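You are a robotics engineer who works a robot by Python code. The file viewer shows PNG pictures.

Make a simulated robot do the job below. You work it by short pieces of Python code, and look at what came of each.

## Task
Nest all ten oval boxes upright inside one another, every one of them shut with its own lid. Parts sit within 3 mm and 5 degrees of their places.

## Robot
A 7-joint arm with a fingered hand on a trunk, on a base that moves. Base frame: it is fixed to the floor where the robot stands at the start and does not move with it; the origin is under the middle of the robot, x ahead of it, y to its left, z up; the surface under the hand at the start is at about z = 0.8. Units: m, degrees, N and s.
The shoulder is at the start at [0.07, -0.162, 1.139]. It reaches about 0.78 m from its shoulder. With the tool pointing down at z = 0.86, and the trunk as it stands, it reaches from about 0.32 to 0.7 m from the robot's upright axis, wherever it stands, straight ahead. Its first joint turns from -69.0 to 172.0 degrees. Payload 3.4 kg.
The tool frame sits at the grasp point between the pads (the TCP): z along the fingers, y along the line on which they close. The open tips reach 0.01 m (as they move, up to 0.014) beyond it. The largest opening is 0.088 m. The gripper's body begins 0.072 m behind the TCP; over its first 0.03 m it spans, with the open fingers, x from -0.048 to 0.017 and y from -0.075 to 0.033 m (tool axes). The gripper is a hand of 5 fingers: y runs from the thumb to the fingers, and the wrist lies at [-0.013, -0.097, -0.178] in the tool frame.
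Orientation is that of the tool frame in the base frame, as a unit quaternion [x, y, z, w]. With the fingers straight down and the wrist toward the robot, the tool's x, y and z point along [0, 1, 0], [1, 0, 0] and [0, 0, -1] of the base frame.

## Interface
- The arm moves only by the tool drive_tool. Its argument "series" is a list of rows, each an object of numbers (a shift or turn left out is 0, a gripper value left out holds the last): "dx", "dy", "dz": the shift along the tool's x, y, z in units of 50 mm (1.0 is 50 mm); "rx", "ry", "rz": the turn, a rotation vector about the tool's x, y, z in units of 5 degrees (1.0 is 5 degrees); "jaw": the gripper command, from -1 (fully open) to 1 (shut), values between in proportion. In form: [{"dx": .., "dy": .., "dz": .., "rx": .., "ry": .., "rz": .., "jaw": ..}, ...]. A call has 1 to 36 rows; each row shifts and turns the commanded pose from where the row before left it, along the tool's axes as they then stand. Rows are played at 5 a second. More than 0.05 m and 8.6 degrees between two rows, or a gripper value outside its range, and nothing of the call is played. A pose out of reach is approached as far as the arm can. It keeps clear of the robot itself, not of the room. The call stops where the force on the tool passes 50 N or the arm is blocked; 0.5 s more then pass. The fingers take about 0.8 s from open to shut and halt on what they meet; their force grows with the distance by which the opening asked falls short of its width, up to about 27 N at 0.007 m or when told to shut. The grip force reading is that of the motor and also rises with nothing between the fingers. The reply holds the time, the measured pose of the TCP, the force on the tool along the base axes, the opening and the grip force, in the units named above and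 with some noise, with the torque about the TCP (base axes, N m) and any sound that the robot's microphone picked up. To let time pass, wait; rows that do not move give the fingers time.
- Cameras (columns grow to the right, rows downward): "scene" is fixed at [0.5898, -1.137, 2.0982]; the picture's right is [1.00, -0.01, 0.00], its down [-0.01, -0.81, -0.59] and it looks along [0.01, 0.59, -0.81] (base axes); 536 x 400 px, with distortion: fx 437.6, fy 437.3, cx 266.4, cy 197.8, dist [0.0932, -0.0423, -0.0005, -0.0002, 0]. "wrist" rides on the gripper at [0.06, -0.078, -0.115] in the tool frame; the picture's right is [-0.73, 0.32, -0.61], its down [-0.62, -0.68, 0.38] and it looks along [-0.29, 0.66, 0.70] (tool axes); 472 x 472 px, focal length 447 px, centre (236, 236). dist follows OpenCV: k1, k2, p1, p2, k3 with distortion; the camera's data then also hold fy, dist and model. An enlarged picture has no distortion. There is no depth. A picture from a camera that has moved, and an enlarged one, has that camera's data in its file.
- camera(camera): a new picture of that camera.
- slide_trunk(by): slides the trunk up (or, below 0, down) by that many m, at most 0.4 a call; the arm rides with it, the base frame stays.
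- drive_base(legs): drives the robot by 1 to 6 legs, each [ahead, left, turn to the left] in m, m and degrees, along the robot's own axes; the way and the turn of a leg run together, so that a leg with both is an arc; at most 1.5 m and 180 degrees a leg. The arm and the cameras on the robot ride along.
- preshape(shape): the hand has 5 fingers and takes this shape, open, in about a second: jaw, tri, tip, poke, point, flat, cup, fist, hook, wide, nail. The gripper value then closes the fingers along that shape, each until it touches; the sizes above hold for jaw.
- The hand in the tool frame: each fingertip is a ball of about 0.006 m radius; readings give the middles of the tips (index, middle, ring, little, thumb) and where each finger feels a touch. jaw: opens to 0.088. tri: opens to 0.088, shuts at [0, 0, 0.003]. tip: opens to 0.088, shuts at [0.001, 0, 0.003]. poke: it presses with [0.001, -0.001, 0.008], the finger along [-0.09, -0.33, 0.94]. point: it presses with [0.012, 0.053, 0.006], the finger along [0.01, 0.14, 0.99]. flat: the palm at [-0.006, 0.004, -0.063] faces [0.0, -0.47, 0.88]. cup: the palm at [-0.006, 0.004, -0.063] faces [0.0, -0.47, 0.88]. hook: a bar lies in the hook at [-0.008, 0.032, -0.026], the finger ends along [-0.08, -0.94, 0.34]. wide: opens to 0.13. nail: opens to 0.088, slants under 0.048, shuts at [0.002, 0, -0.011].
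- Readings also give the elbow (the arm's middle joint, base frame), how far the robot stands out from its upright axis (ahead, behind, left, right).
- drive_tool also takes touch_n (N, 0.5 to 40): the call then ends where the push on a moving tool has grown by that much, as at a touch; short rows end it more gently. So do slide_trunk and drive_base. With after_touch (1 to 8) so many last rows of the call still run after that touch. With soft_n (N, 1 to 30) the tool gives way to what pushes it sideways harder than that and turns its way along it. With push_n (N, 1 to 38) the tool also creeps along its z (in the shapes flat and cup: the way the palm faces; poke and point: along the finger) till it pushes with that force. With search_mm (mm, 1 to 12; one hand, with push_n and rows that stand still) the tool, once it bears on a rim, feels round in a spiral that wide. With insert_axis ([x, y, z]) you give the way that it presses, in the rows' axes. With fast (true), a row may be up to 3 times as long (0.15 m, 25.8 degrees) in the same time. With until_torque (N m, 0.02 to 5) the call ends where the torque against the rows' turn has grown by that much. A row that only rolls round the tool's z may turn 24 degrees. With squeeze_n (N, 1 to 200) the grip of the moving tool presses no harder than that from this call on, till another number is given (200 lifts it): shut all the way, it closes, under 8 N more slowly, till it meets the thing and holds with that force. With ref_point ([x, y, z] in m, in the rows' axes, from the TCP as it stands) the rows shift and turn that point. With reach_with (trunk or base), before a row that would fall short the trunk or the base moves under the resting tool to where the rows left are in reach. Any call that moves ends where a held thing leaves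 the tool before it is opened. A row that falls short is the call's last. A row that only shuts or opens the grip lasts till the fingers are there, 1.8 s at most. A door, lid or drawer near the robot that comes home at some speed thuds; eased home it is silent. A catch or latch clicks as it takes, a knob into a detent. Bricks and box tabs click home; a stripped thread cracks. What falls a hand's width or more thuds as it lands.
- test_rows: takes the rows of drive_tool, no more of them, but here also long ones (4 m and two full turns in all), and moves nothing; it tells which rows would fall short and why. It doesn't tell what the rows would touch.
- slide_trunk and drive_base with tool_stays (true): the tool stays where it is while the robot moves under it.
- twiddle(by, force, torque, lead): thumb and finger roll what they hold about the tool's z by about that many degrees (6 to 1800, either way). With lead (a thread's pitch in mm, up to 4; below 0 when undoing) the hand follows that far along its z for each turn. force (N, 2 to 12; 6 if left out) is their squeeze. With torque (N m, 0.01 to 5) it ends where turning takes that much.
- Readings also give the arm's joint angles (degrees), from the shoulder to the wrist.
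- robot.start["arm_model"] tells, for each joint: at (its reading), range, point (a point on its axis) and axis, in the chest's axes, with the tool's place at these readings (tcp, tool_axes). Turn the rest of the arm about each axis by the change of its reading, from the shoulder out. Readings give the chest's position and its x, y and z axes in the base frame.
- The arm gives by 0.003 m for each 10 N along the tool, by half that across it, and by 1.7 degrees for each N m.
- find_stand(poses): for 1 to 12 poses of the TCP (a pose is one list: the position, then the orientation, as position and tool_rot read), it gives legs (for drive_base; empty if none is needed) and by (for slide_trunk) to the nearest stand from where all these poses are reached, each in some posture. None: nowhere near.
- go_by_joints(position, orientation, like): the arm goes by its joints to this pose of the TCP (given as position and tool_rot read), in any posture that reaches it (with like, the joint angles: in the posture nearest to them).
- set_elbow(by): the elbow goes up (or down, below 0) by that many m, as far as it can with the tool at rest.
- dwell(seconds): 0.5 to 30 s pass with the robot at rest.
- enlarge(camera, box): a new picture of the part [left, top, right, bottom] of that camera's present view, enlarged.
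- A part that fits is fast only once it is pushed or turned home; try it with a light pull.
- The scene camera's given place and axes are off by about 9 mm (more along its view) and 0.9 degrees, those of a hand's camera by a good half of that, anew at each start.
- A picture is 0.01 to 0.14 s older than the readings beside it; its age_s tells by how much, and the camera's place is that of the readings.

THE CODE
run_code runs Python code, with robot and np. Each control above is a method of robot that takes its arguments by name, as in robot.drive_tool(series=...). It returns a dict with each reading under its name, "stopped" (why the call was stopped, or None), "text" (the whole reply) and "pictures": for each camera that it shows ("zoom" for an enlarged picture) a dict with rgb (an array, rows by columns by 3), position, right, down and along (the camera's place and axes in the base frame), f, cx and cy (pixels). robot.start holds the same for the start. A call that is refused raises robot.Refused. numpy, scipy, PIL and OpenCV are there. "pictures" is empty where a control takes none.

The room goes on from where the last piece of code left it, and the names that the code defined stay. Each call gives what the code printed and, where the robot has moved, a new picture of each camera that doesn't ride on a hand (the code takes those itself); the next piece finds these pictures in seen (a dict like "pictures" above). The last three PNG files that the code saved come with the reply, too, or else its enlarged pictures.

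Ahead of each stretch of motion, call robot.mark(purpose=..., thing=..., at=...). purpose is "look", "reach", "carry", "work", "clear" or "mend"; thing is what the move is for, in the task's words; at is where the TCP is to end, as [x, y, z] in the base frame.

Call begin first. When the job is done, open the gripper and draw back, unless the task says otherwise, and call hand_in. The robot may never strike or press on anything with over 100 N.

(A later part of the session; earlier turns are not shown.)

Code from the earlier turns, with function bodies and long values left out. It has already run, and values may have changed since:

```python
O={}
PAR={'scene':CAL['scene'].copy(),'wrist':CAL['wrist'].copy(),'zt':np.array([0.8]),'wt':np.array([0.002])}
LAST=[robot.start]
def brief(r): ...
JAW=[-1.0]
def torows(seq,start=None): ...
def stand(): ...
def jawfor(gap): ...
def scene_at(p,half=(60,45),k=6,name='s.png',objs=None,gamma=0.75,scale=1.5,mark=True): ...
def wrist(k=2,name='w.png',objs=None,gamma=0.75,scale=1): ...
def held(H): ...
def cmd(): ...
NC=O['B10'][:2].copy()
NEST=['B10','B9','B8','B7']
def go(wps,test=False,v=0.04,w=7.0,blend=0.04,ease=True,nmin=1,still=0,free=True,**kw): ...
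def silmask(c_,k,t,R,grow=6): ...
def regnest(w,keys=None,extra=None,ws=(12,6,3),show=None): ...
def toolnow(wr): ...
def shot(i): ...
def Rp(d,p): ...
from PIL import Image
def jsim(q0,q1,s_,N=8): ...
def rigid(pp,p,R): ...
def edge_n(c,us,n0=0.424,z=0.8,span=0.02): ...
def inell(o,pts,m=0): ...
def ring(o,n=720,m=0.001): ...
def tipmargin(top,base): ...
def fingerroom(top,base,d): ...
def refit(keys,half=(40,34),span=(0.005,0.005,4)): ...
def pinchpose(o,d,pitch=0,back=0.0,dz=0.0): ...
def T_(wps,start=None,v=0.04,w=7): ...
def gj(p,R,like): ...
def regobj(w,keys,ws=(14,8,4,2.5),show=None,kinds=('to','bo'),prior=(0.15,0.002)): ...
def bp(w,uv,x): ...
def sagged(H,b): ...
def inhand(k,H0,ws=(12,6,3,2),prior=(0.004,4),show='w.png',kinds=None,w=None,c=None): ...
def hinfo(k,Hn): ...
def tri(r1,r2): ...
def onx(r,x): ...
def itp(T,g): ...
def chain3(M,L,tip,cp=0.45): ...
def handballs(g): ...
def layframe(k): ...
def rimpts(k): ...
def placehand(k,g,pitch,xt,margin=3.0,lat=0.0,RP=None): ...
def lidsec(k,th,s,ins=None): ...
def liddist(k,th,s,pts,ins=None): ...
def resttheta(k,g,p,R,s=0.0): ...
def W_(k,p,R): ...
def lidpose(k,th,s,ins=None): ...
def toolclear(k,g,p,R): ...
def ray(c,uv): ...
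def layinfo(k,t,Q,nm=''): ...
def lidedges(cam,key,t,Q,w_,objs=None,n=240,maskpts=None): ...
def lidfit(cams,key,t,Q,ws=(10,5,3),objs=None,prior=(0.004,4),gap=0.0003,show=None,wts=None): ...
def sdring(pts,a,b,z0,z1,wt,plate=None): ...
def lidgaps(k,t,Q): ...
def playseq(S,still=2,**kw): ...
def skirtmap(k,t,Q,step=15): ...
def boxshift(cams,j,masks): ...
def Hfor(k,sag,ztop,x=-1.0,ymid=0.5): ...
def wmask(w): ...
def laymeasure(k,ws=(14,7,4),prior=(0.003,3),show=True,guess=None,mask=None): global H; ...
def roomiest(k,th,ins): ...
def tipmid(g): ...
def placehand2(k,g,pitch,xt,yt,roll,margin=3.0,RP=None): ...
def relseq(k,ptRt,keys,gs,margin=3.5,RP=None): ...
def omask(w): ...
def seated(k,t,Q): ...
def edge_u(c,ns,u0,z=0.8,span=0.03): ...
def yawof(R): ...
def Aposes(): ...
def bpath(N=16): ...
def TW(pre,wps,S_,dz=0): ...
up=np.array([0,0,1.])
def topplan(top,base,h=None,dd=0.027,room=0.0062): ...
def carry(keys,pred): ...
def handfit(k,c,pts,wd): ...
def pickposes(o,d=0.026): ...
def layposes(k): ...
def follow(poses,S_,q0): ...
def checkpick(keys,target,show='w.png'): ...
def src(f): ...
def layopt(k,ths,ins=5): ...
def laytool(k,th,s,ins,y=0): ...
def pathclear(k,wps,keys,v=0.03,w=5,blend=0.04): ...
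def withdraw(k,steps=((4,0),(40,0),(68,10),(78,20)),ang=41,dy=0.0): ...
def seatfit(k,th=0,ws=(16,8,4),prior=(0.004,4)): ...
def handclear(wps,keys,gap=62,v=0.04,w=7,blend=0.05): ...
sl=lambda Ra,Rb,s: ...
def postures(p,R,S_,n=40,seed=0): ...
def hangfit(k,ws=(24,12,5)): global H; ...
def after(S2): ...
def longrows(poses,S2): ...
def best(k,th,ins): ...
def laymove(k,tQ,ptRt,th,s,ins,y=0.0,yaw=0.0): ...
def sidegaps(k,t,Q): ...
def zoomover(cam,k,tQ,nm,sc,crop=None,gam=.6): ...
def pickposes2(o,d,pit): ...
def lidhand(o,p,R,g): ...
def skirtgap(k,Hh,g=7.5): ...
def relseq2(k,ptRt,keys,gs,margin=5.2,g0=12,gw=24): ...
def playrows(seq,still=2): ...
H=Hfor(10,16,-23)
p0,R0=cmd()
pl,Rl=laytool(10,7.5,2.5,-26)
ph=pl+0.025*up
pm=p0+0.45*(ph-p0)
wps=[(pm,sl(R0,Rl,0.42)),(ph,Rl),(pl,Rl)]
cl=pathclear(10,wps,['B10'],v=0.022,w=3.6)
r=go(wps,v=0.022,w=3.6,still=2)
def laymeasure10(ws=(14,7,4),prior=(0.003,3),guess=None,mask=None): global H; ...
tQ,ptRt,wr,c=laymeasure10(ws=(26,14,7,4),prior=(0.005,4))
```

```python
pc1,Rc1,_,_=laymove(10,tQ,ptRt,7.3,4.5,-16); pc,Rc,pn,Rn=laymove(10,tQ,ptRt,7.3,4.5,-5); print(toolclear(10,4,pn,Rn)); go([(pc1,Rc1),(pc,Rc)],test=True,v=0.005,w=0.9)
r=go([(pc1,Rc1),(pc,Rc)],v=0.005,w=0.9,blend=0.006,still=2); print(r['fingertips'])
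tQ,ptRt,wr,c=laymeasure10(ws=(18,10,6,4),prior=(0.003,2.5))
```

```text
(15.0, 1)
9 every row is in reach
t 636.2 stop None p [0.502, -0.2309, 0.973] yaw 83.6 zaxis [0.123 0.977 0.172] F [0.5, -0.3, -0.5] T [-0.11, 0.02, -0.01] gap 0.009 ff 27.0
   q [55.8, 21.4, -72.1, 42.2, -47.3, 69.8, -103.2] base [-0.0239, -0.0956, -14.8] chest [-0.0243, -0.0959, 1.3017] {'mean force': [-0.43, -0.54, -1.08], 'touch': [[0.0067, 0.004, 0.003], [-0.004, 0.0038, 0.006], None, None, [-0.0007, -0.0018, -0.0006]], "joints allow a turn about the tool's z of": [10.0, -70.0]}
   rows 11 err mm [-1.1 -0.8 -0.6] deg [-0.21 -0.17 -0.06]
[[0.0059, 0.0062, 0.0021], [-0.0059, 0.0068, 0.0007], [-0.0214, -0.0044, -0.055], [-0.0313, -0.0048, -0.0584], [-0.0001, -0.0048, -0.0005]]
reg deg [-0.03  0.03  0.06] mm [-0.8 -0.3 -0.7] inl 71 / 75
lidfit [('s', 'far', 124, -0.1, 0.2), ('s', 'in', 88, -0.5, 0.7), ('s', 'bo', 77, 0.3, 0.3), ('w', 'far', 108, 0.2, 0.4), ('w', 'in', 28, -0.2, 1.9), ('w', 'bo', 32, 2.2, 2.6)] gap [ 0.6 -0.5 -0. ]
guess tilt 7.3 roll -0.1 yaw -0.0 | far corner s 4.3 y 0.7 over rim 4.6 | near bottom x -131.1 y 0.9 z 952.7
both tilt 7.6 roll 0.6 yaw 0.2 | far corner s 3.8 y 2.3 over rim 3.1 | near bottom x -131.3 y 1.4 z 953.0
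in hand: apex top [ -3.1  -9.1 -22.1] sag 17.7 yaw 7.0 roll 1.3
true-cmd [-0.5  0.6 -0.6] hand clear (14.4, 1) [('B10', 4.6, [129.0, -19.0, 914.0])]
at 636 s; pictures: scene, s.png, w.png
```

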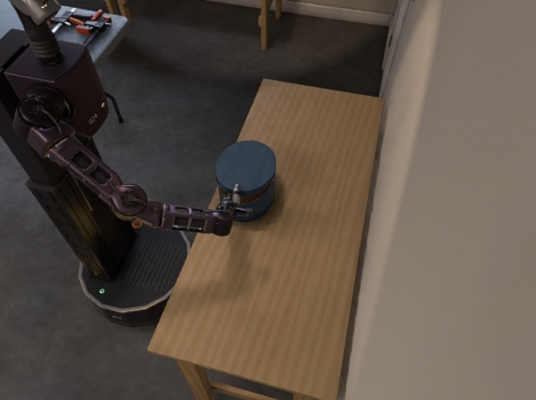

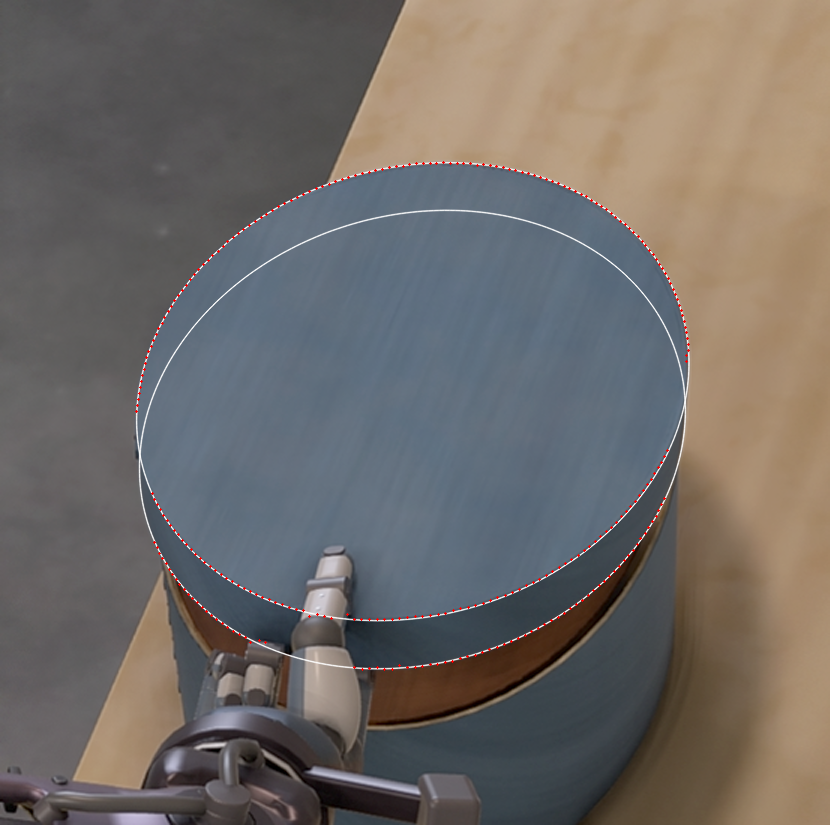

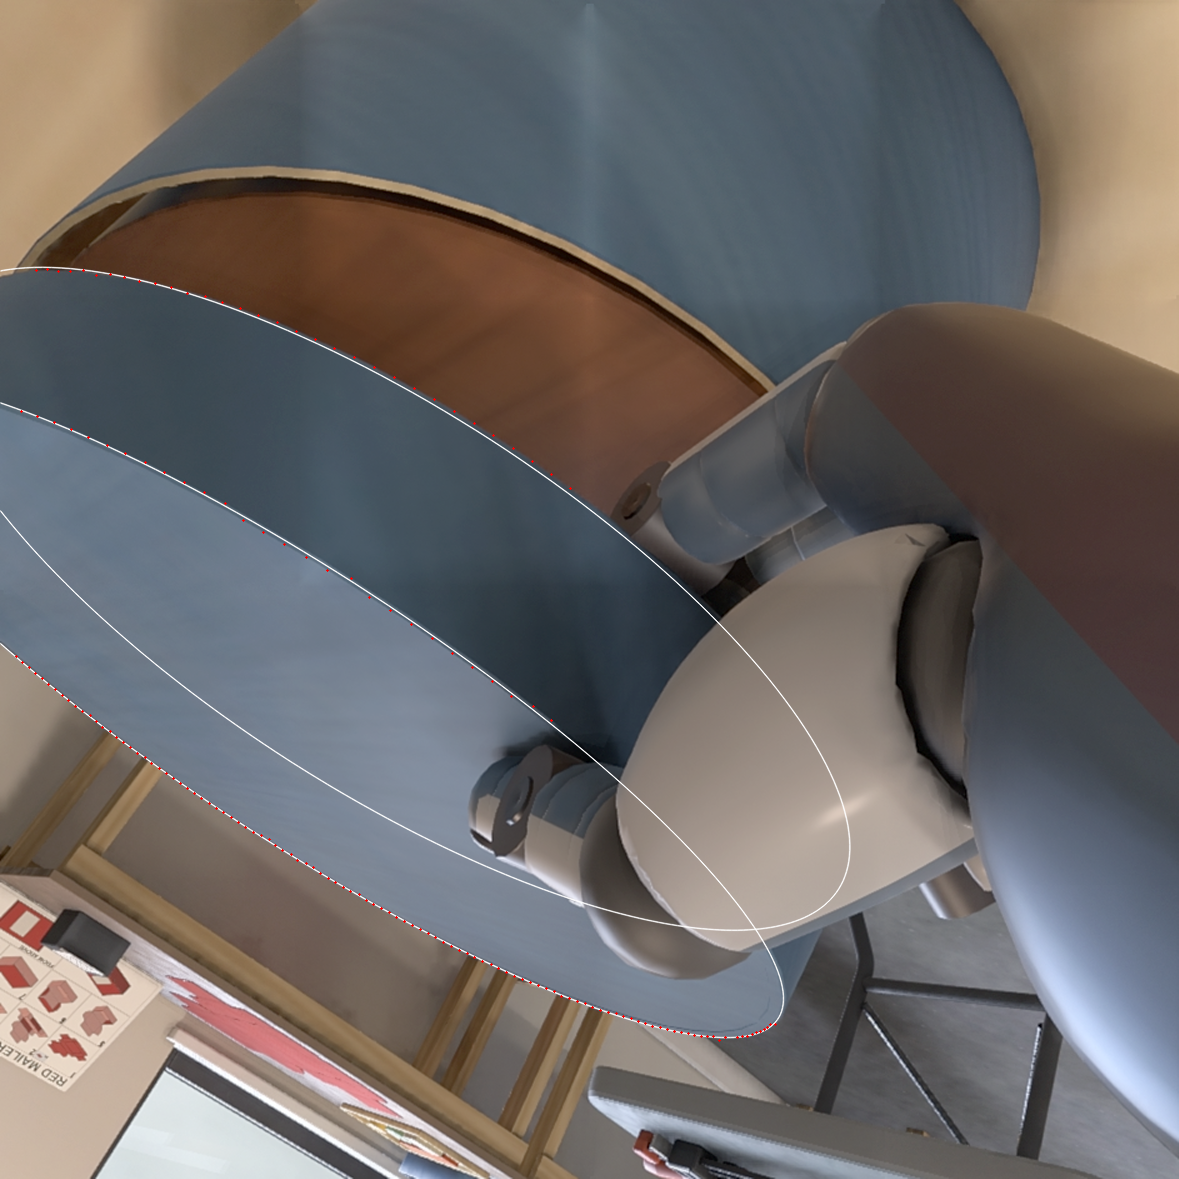

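```python
W3=[laymove(10,tQ,ptRt,th,s,ins) for th,s,ins in((7.6,3.8,0),(8.6,3.0,9),(10.8,2.0,19.5))]; print([toolclear(10,4,w_[2],w_[3]) for w_ in W3]); print([lidgaps(10,*lidpose(10,*x)) for x in((8.6,3.0,9),(10.8,2.0,19.5))])
dcmd=cmd()[0]-ptRt[0]; yt=-1.5
keys=[(9,-6,0,yt,0),(14,-3,0,yt,1),(22,4,-1.5,yt,3.5),(32,12,-5,yt,6),(44,21,-11,yt,7.5),(56,28,-17.5,yt,8),(62,32,-22,yt,8)]
S=relseq2(10,W3[-1][2:],keys,np.arange(10,63,4)); seq=[(p+dcmd,R,jawfor(g/1e3)) for p,R,g in S]; d=layframe(10)[1]@np.array([-np.cos(np.radians(30)),0,np.sin(np.radians(30))])
print(robot.test_rows(series=torows([(w_[0],w_[1],1) for w_ in W3]+seq+[(seq[-1][0]+d*s,seq[-1][1],seq[-1][2]) for s in(0.04,0.08)],cmd()))['text'][:30])
```

```text
[(11.1, 1), (6.6, 1), (6.1, 1)]
[[('B10', 3.0, [134.0, 0.0, 905.0])], [('B10', 2.0, [133.0, -0.0, 895.0])]]
start [   4.    -6.9 -101.2    0.8    0.8]
10 [-103.6   -2.6  964.3] (5.9, 1) 11.4 | 14 [-103.7   -2.8  964. ] (5.7, 1) 10.8 | 18 [-104.    -3.1  962.6] (5.6, 1) 10.6 | 22 [-104.1   -3.5  960.3] (5.5, 1) 10.2 | 26 [-104.6   -4.   958.3] (5.2, 1) 9.8 | 30 [-104.6   -4.5  957. ] (5.2, 1) 9.6 | 34 [-104.7   -5.   956.1] (5.2, 1) 9.4 | 38 [-105.    -5.5  955.6] (5.2, 1) 9.2 | 42 [-105.    -6.   955.5] (5.2, 1) 9.2 | 46 [-105.1   -6.4  955.8] (5.2, 1) 9.4 | 50 [-105.4   -6.8  956.1] (5.2, 1) 9.2 | 54 [-105.4   -7.1  956.3] (5.2, 0) 9.2 | 58 [-105.6   -7.5  957.5] (5.2, 0) 9.4 | 62 [-106.    -7.8  959.4] (5.2, 0) 9.4 | every row is in reach
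fingerti
at 636 s; pictures: scene
```

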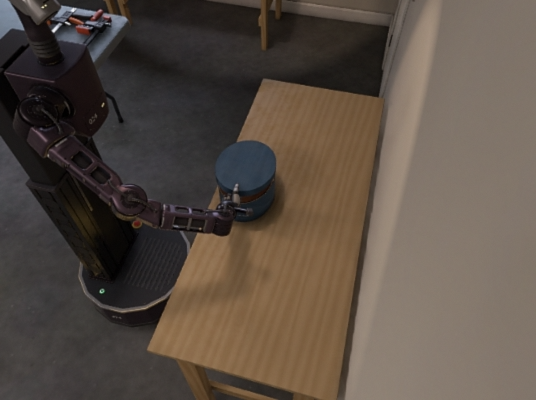

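```python
r=go([w_[:2] for w_ in W3],v=0.003,w=0.55,blend=0.002,still=2); print(r['fingertips'])
tQ,ptRt,wr,c=laymeasure10(ws=(18,10,6,4),prior=(0.003,2))
```

```text
t 638.4 stop None p [0.5042, -0.2294, 0.9655] yaw 83.1 zaxis [0.125 0.984 0.124] F [0.0, 0.2, -1.9] T [-0.05, 0.0, -0.03] gap 0.0091 ff 27.5
   q [56.3, 21.1, -73.4, 42.3, -49.1, 68.4, -102.1] base [-0.0239, -0.0956, -14.8] chest [-0.0241, -0.0958, 1.3017] {'mean force': [-0.06, 0.22, -0.69], 'touch': [[0.0059, 0.0042, 0.0023], [-0.0058, 0.0043, 0.005], None, None, [0.0, -0.0024, -0.0011]], "joints allow a turn about the tool's z of": [10.0, -70.0]}
   rows 11 err mm [0.2 0.  1.8] deg [0.38 0.   0.01]
[[0.0059, 0.0062, 0.0021], [-0.008, 0.0075, -0.0002], [-0.0214, -0.0044, -0.055], [-0.0313, -0.0048, -0.0584], [-0.0001, -0.0048, -0.0005]]
reg deg [-0.03  0.   -0.  ] mm [ 0.2 -0.5 -0.6] inl 61 / 61
lidfit [('s', 'far', 123, 0.1, 0.1), ('s', 'in', 87, -0.5, 0.5), ('s', 'bo', 73, 0.6, 0.6), ('w', 'far', 109, -0.0, 0.2), ('w', 'in', 29, -1.0, 1.0), ('w', 'bo', 32, 1.9, 1.9)] gap [ 0.4 -0.4 -0.4]
guess tilt 10.5 roll 0.1 yaw 0.1 | far corner s 2.3 y 0.3 over rim -17.4 | near bottom x -130.8 y -0.2 z 945.6
both tilt 10.4 roll 0.7 yaw 0.5 | far corner s 2.3 y 2.5 over rim -17.1 | near bottom x -130.8 y 0.2 z 945.7
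in hand: apex top [ -3.3  -9.2 -22.1] sag 17.7 yaw 6.6 roll 1.8
true-cmd [-0.5  0.4 -1. ] hand clear (6.8, 1) [('B10', 1.4, [97.0, -69.0, 903.0])]
at 638 s; pictures: scene, s.png, w.png
```

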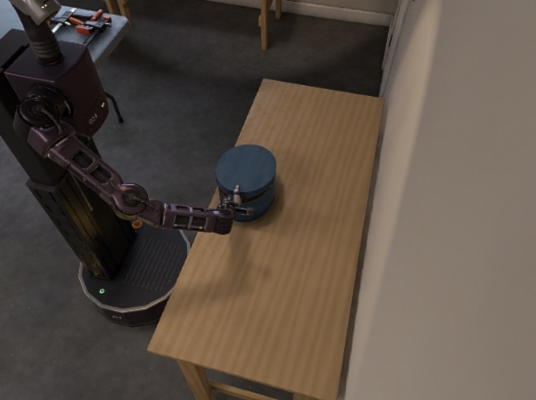

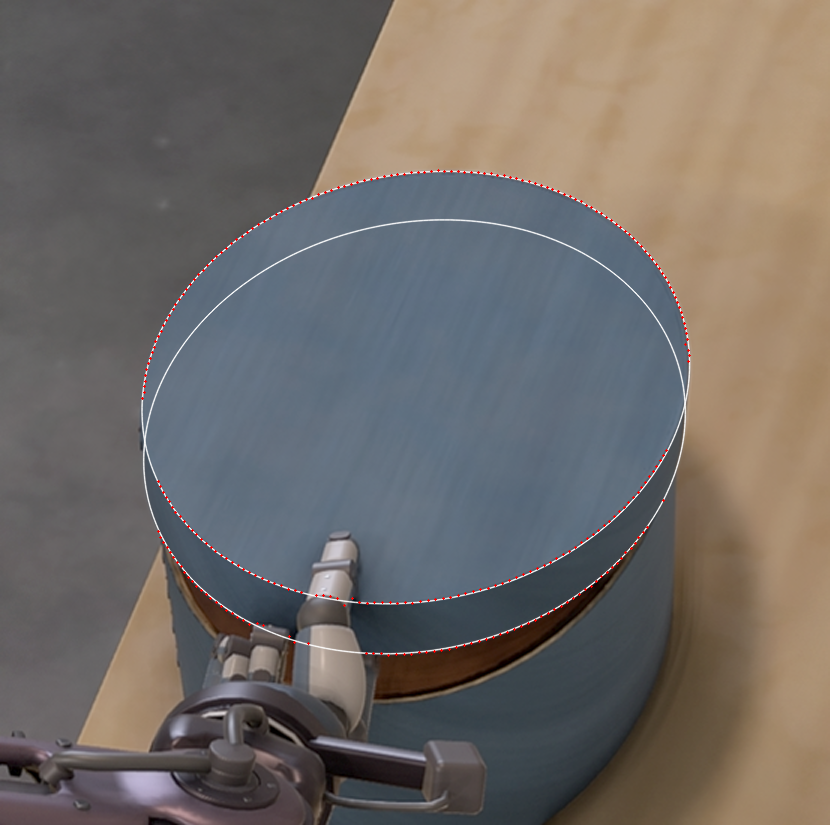

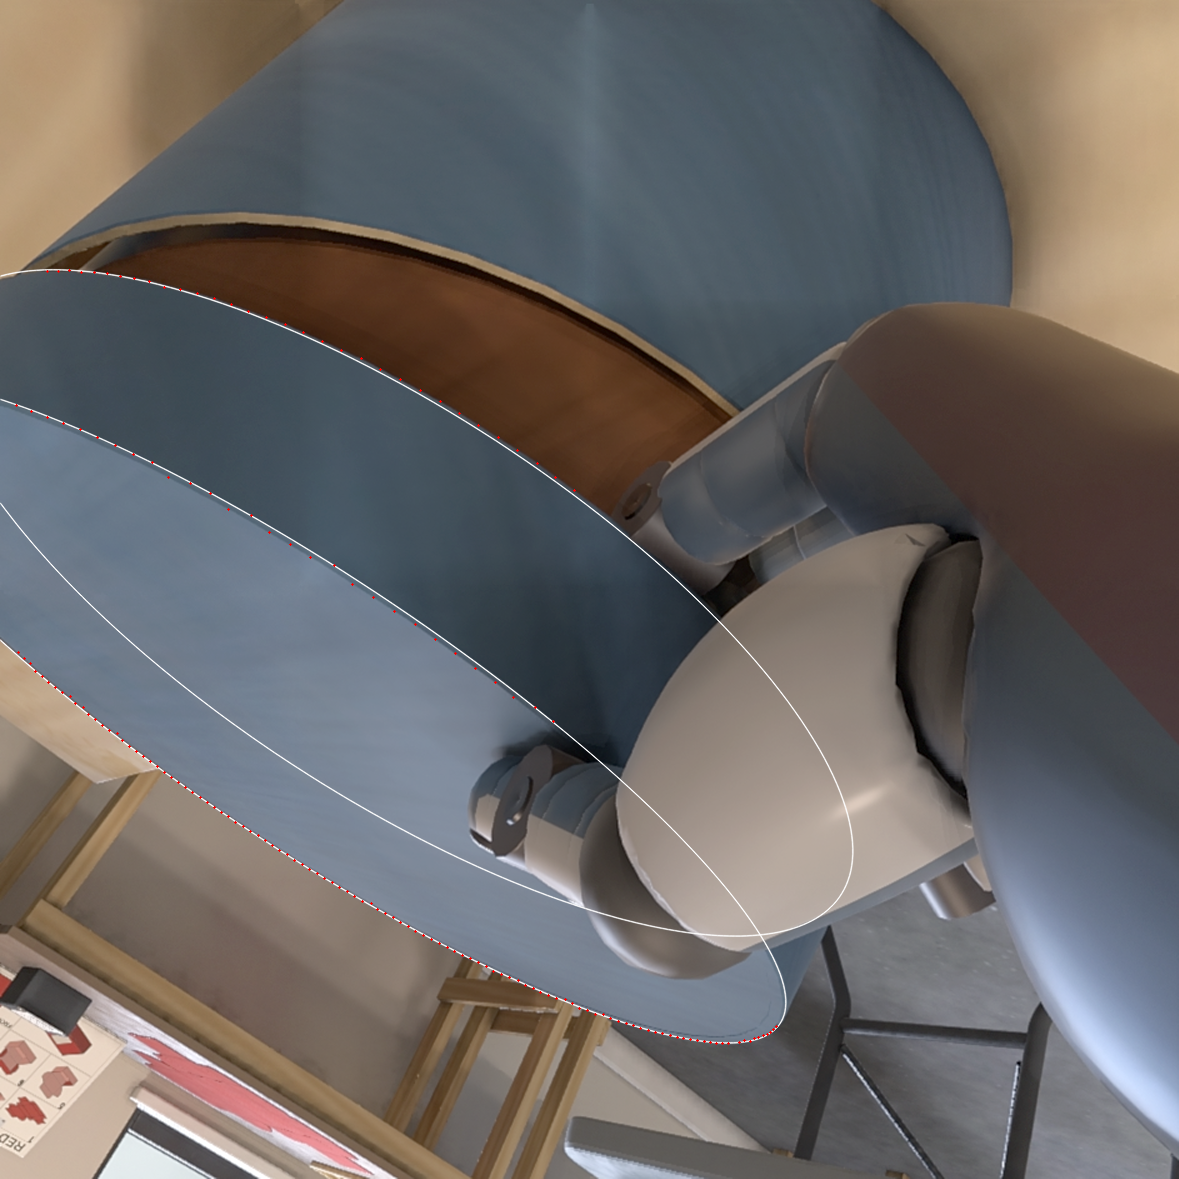

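```python
dcmd=cmd()[0]-ptRt[0]; yt=-0.3
keys=[(9,-6,0,yt+0.6,0),(14,-3,0,yt+0.3,1),(22,4,-1.5,yt,3.5),(32,12,-5,yt,6),(44,21,-11,yt,7),(56,28,-17.5,yt,7),(62,32,-22,yt,7)]
S=relseq2(10,ptRt,keys,np.arange(10,63,4),gw=36); seq=[(p+dcmd,R,jawfor(g/1e3)) for p,R,g in S]
print(robot.test_rows(series=torows(seq+[(seq[-1][0]+d*s,seq[-1][1],seq[-1][2]) for s in(0.04,0.08)],cmd()))['text'][:30])
robot.mark(purpose='carry',thing='lid 10',at=[float(x) for x in S[-1][0]])
r=playrows(seq)
tQ,ptRt,wr,c=laymeasure10(ws=(20,10,5),prior=(0.004,3),guess=lidpose(10,8.6,2.5),mask=lambda w:wmask(w)|omask(w))
```

```text
start [   4.    -7.2 -101.3    0.7    0.9]
10 [-103.7   -0.9  964.8] (6.4, 1) 11.4 | 14 [-103.8   -1.3  964.4] (6.1, 1) 10.8 | 18 [-104.1   -1.8  962.8] (5.8, 1) 10.6 | 22 [-104.2   -2.3  960.3] (5.5, 1) 10.2 | 26 [-104.7   -2.8  958.2] (5.2, 1) 9.8 | 30 [-104.7   -3.3  956.9] (5.2, 1) 9.6 | 34 [-104.8   -3.8  956.1] (5.2, 1) 9.4 | 38 [-105.1   -4.2  955.6] (5.2, 1) 9.4 | 42 [-105.1   -4.6  955.6] (5.2, 1) 9.4 | 46 [-105.2   -4.9  956. ] (5.2, 1) 9.4 | 50 [-105.4   -5.1  956.2] (5.2, 1) 9.4 | 54 [-105.5   -5.4  956.3] (5.2, 0) 9.2 | 58 [-105.7   -5.7  957.5] (5.2, 0) 9.4 | 62 [-106.    -5.9  959.3] (5.2, 0) 9.4 | every row is in reach
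fingerti
t 641.7 stop None p [0.5083, -0.2353, 0.9602] yaw -116.8 zaxis [ 0.207  0.823 -0.53 ] F [-0.6, 0.5, -0.4] T [0.02, -0.02, 0.01] gap 0.0617 ff 0.0
   q [77.5, 22.3, -102.1, 65.8, -73.4, 59.4, -49.3] base [-0.0239, -0.0956, -14.8] chest [-0.0231, -0.0959, 1.2992] {'mean force': [-0.18, 0.07, -0.28], 'touch': [[0.0065, 0.0357, -0.0054], None, None, None, None], "joints allow a turn about the tool's z of": [30.0, -170.0]}
reg deg [ 0.02 -0.   -0.01] mm [0.1 0.4 0.1] inl 15 / 15
lidfit [('s', 'far', 111, 0.1, 0.2), ('s', 'in', 66, -0.2, 0.3), ('s', 'bo', 50, 0.8, 1.0), ('w', 'far', 16, -0.1, 0.3), ('w', 'in', 24, -2.4, 2.5), ('w', 'bo', 25, 0.9, 0.9)] gap [-0.1  0.7  0.3]
guess tilt 8.6 roll 0.0 yaw 0.0 | far corner s 2.5 y -0.0 over rim -22.2 | near bottom x -132.1 y -0.0 z 932.1
both tilt 9.1 roll -2.1 yaw 1.9 | far corner s 0.5 y 4.7 over rim -20.6 | near bottom x -133.6 y -4.0 z 935.8
in hand: apex top [ -2.3  11.5 -19.9] sag -22.7 yaw -4.9 roll -8.6
true-cmd [-0.1 -0.6 -0.9] hand clear (5.0, 0) [('B10', 0.2, [123.0, -34.0, 896.0])]
at 642 s; pictures: scene, s.png, w.png
```

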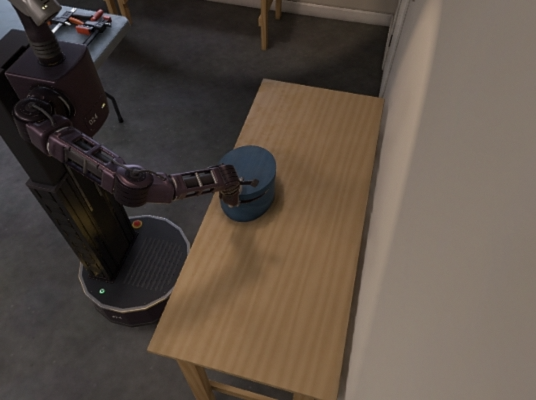

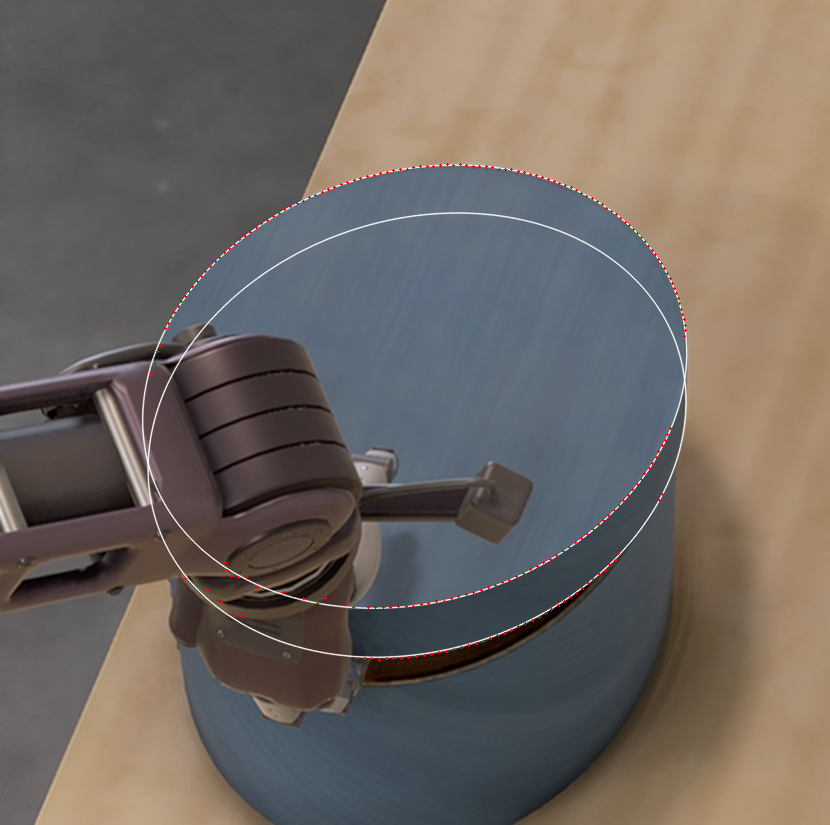

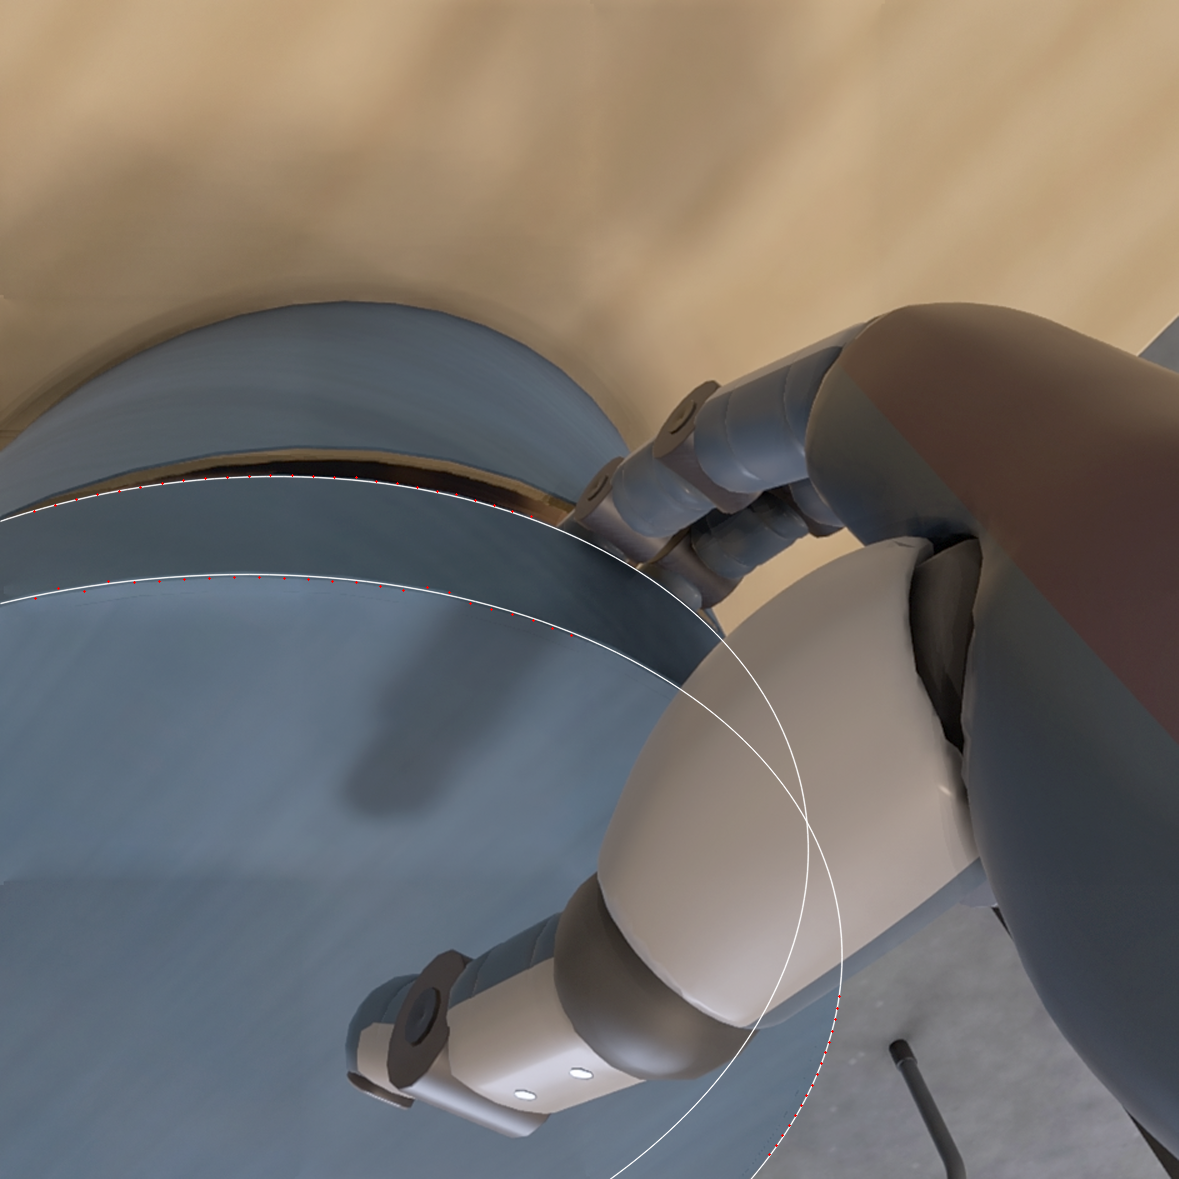

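```python
dcmd=cmd()[0]-ptRt[0]
r=withdraw(10,ang=33,dy=0.8)
k=10; b=O['B10']; c0,F,_=layframe(10); h=PAR['sL10'][2]; t,Q=np.r_[b[:2],b[6]+0.0034-h],F
w=wrist(name=None); w['mask']=wmask(w)|omask(w); c=scene_at(np.r_[NC,0.9],half=(46,46),name=None)
tb,Qb=lidfit([c,w],'L10',t,Q,ws=(14,8,4),prior=(0.004,3),objs={'B10':O['B10']},show=['s.png','w.png'],gap=0.001); layinfo(10,tb,Qb,'fit')
print('centre off (along,left)',np.round((tb-c0)@F*1e3,1)[:2],'top %.4f, seated %.4f'%((tb+Qb[:,2]*h)[2],b[6]+0.0034))
```

```text
[(6.6, 0), (36.6, 0), (71.1, 0), (88.2, 0)]
t 643.0 stop None p [0.4928, -0.2962, 1.0221] yaw -117.5 zaxis [ 0.202  0.822 -0.532] F [-0.6, -0.6, 0.5] T [0.02, 0.0, 0.02] gap 0.0613 ff 0.1
   q [83.9, 33.2, -99.8, 73.7, -70.7, 66.8, -51.2] base [-0.0239, -0.0956, -14.7] chest [-0.0233, -0.0961, 1.2992] {'mean force': [0.31, -0.06, 0.43], "joints allow a turn about the tool's z of": [30.0, -170.0]}
None []
lidfit [('s', 'far', 108, 0.0, 0.1), ('s', 'in', 74, -0.0, 0.2), ('s', 'bo', 7, 0.1, 1.3), ('w', 'far', 5, -0.2, 0.2), ('w', 'in', 45, -0.1, 0.7), ('w', 'bo', 4, 1.6, 1.8)] gap [ 1.  -0.4 -0.5]
fit tilt 0.1 roll -0.3 yaw 0.4 | far corner s 2.2 y 1.6 over rim -21.3 | near bottom x -135.4 y -0.4 z 893.5
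centre off (along,left) [-0.3  0.6] top 0.9181, seated 0.9175
at 643 s; pictures: scene, s.png, w.png
```

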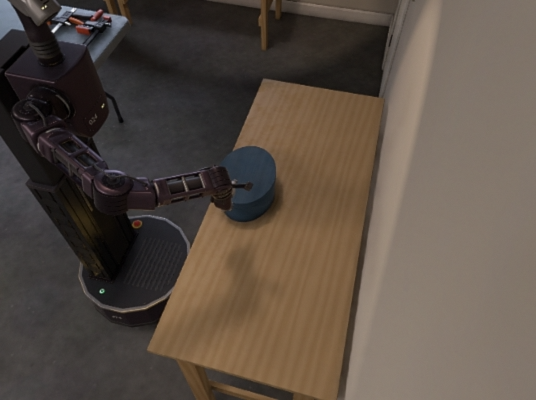

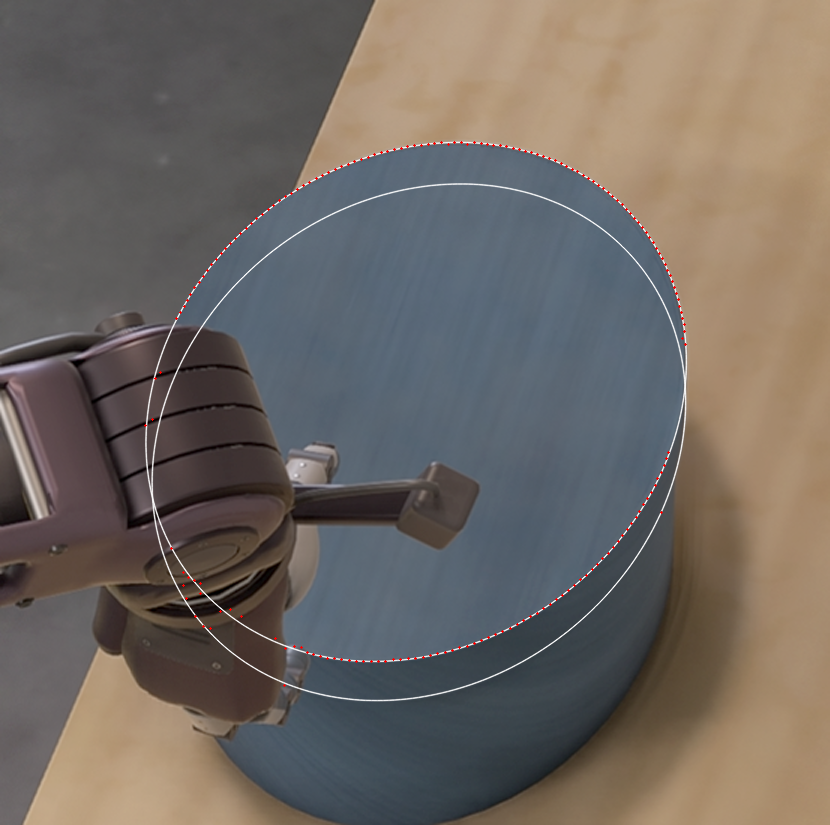

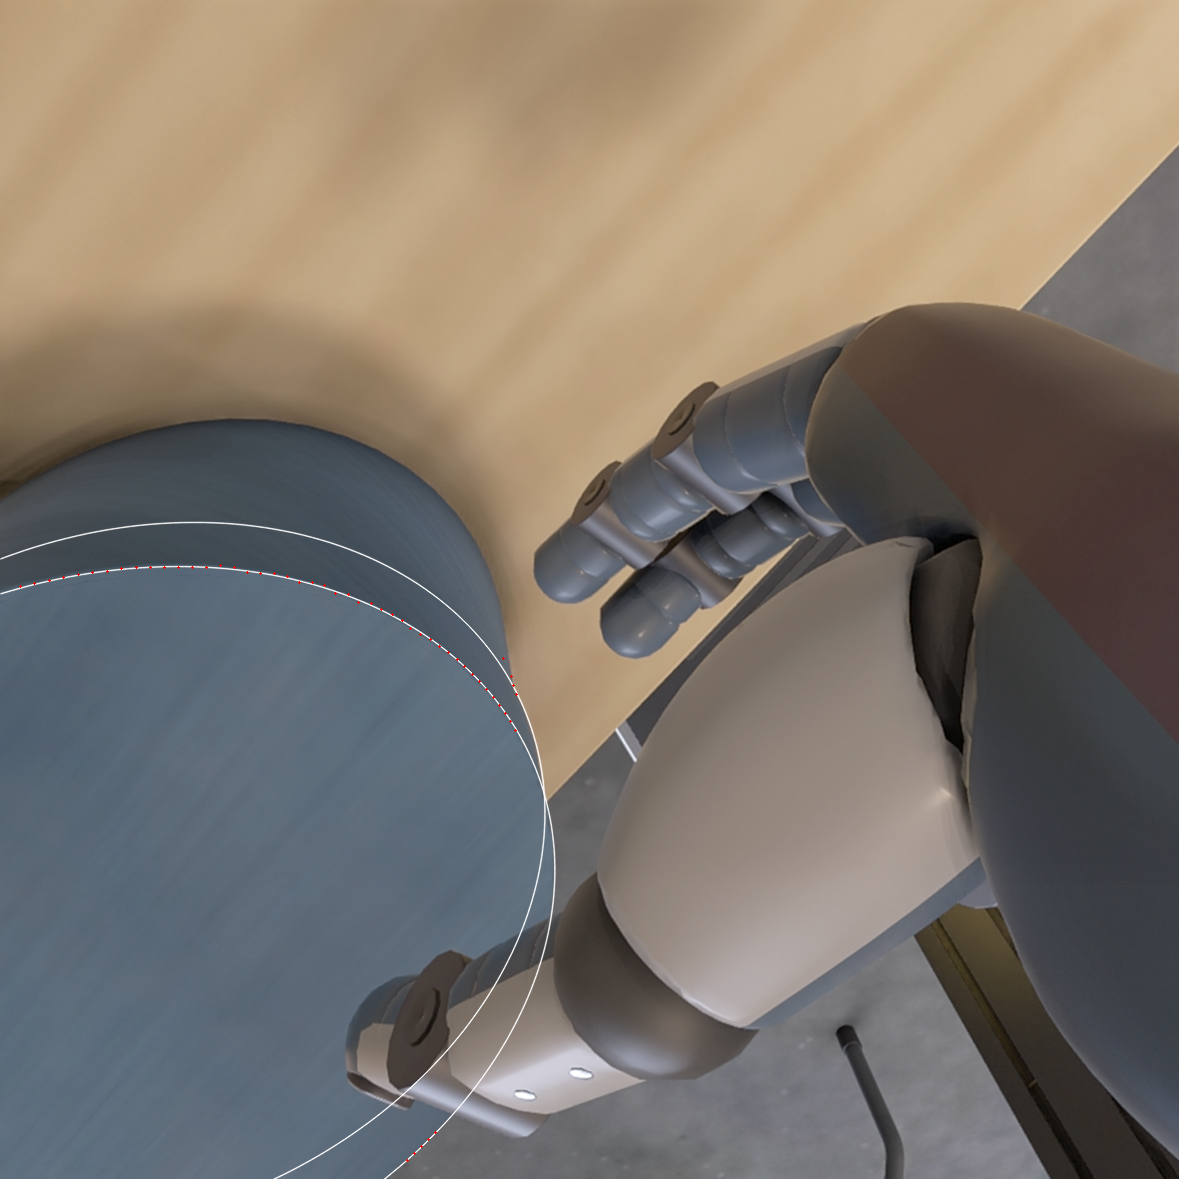

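```python
p0,R0=cmd(); tg=np.array([0.38,-0.40,1.06]); Rt_=Rp(55,25)
go([(tg,Rt_,-1)],test=True)
robot.mark(purpose='clear',thing='the nested boxes',at=[float(x) for x in tg])
r=go([(tg,Rt_,-1)],still=2)
c=scene_at(np.r_[NC,0.87],half=(46,50),name=None)
tb,Qb=lidfit([c],'L10',tb,Qb,ws=(10,6,4),prior=(0.002,1.5),objs={'B10':O['B10']},show=None); layinfo(10,tb,Qb,'fit')
print('centre off (along,left)',np.round((tb-c0)@F*1e3,1)[:2],'top %.4f, seated %.4f'%((tb+Qb[:,2]*h)[2],b[6]+0.0034))
Image.fromarray((255*(c['rgb']/255.)**.65).astype(np.uint8)).resize((c['rgb'].shape[1]*3//2,c['rgb'].shape[0]*3//2),Image.BICUBIC).save('s.png')
```

```text
6 every row is in reach
t 644.7 stop None p [0.3803, -0.3989, 1.0595] yaw -125.4 zaxis [ 0.518  0.741 -0.426] F [-0.1, -0.1, -0.1] T [-0.03, 0.0, 0.01] gap 0.081 ff 0.1
   q [87.2, 69.7, -101.6, 109.4, -79.4, 53.3, -36.1] base [-0.0239, -0.0955, -14.7] chest [-0.0231, -0.0975, 1.2986] {'mean force': [-0.17, -0.23, 0.2], "joints allow a turn about the tool's z of": [70.0, -70.0]}
   rows 8 err mm [ 0.3  1.1 -0.5] deg [-0.1   0.28 -0.04]
lidfit [('s', 'far', 125, 0.1, 0.1), ('s', 'in', 88, -0.1, 0.2), ('s', 'bo', 4, 2.3, 2.3)] gap [0. 0. 0.]
fit tilt 0.1 roll -0.1 yaw 0.1 | far corner s 2.1 y 0.8 over rim -21.0 | near bottom x -135.5 y 0.4 z 893.6
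centre off (along,left) [-0.4  0.6] top 0.9183, seated 0.9175
at 646 s; pictures: scene, s.png
```

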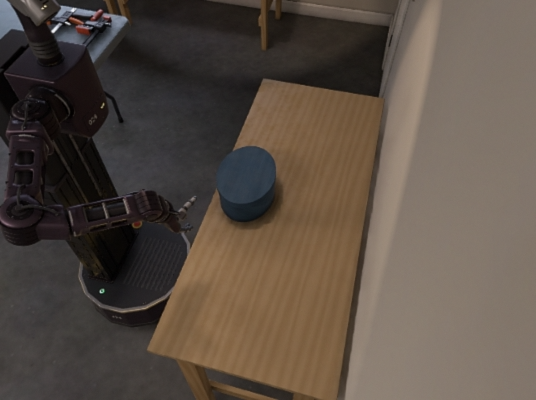

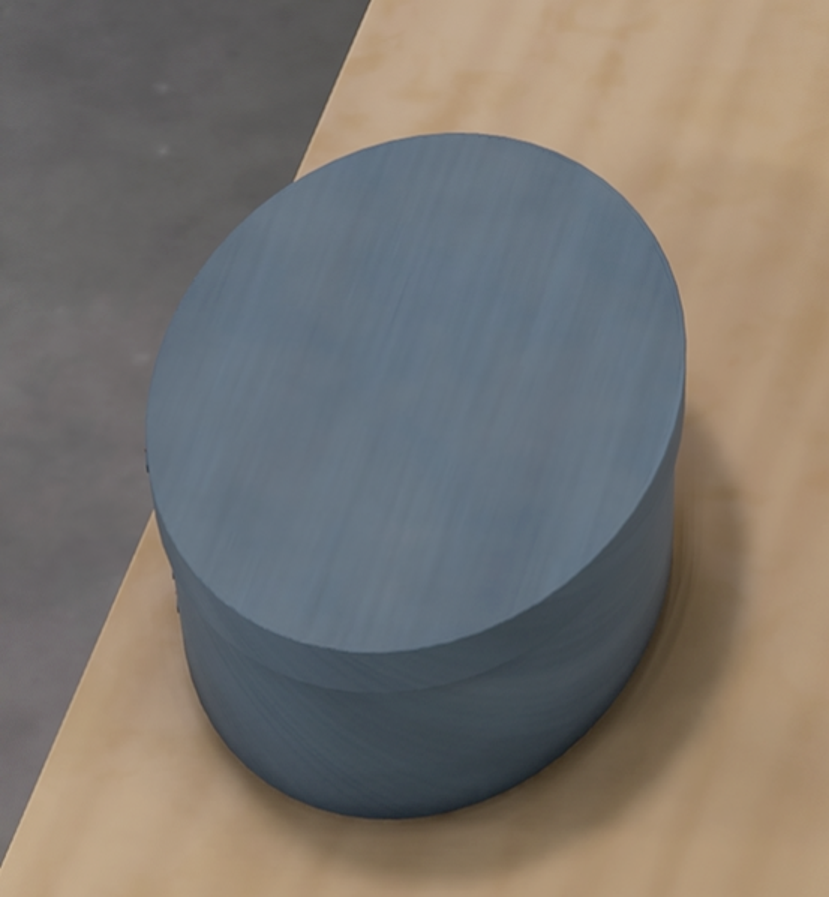

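Request:
hand_in()

```text
Handed in.
```

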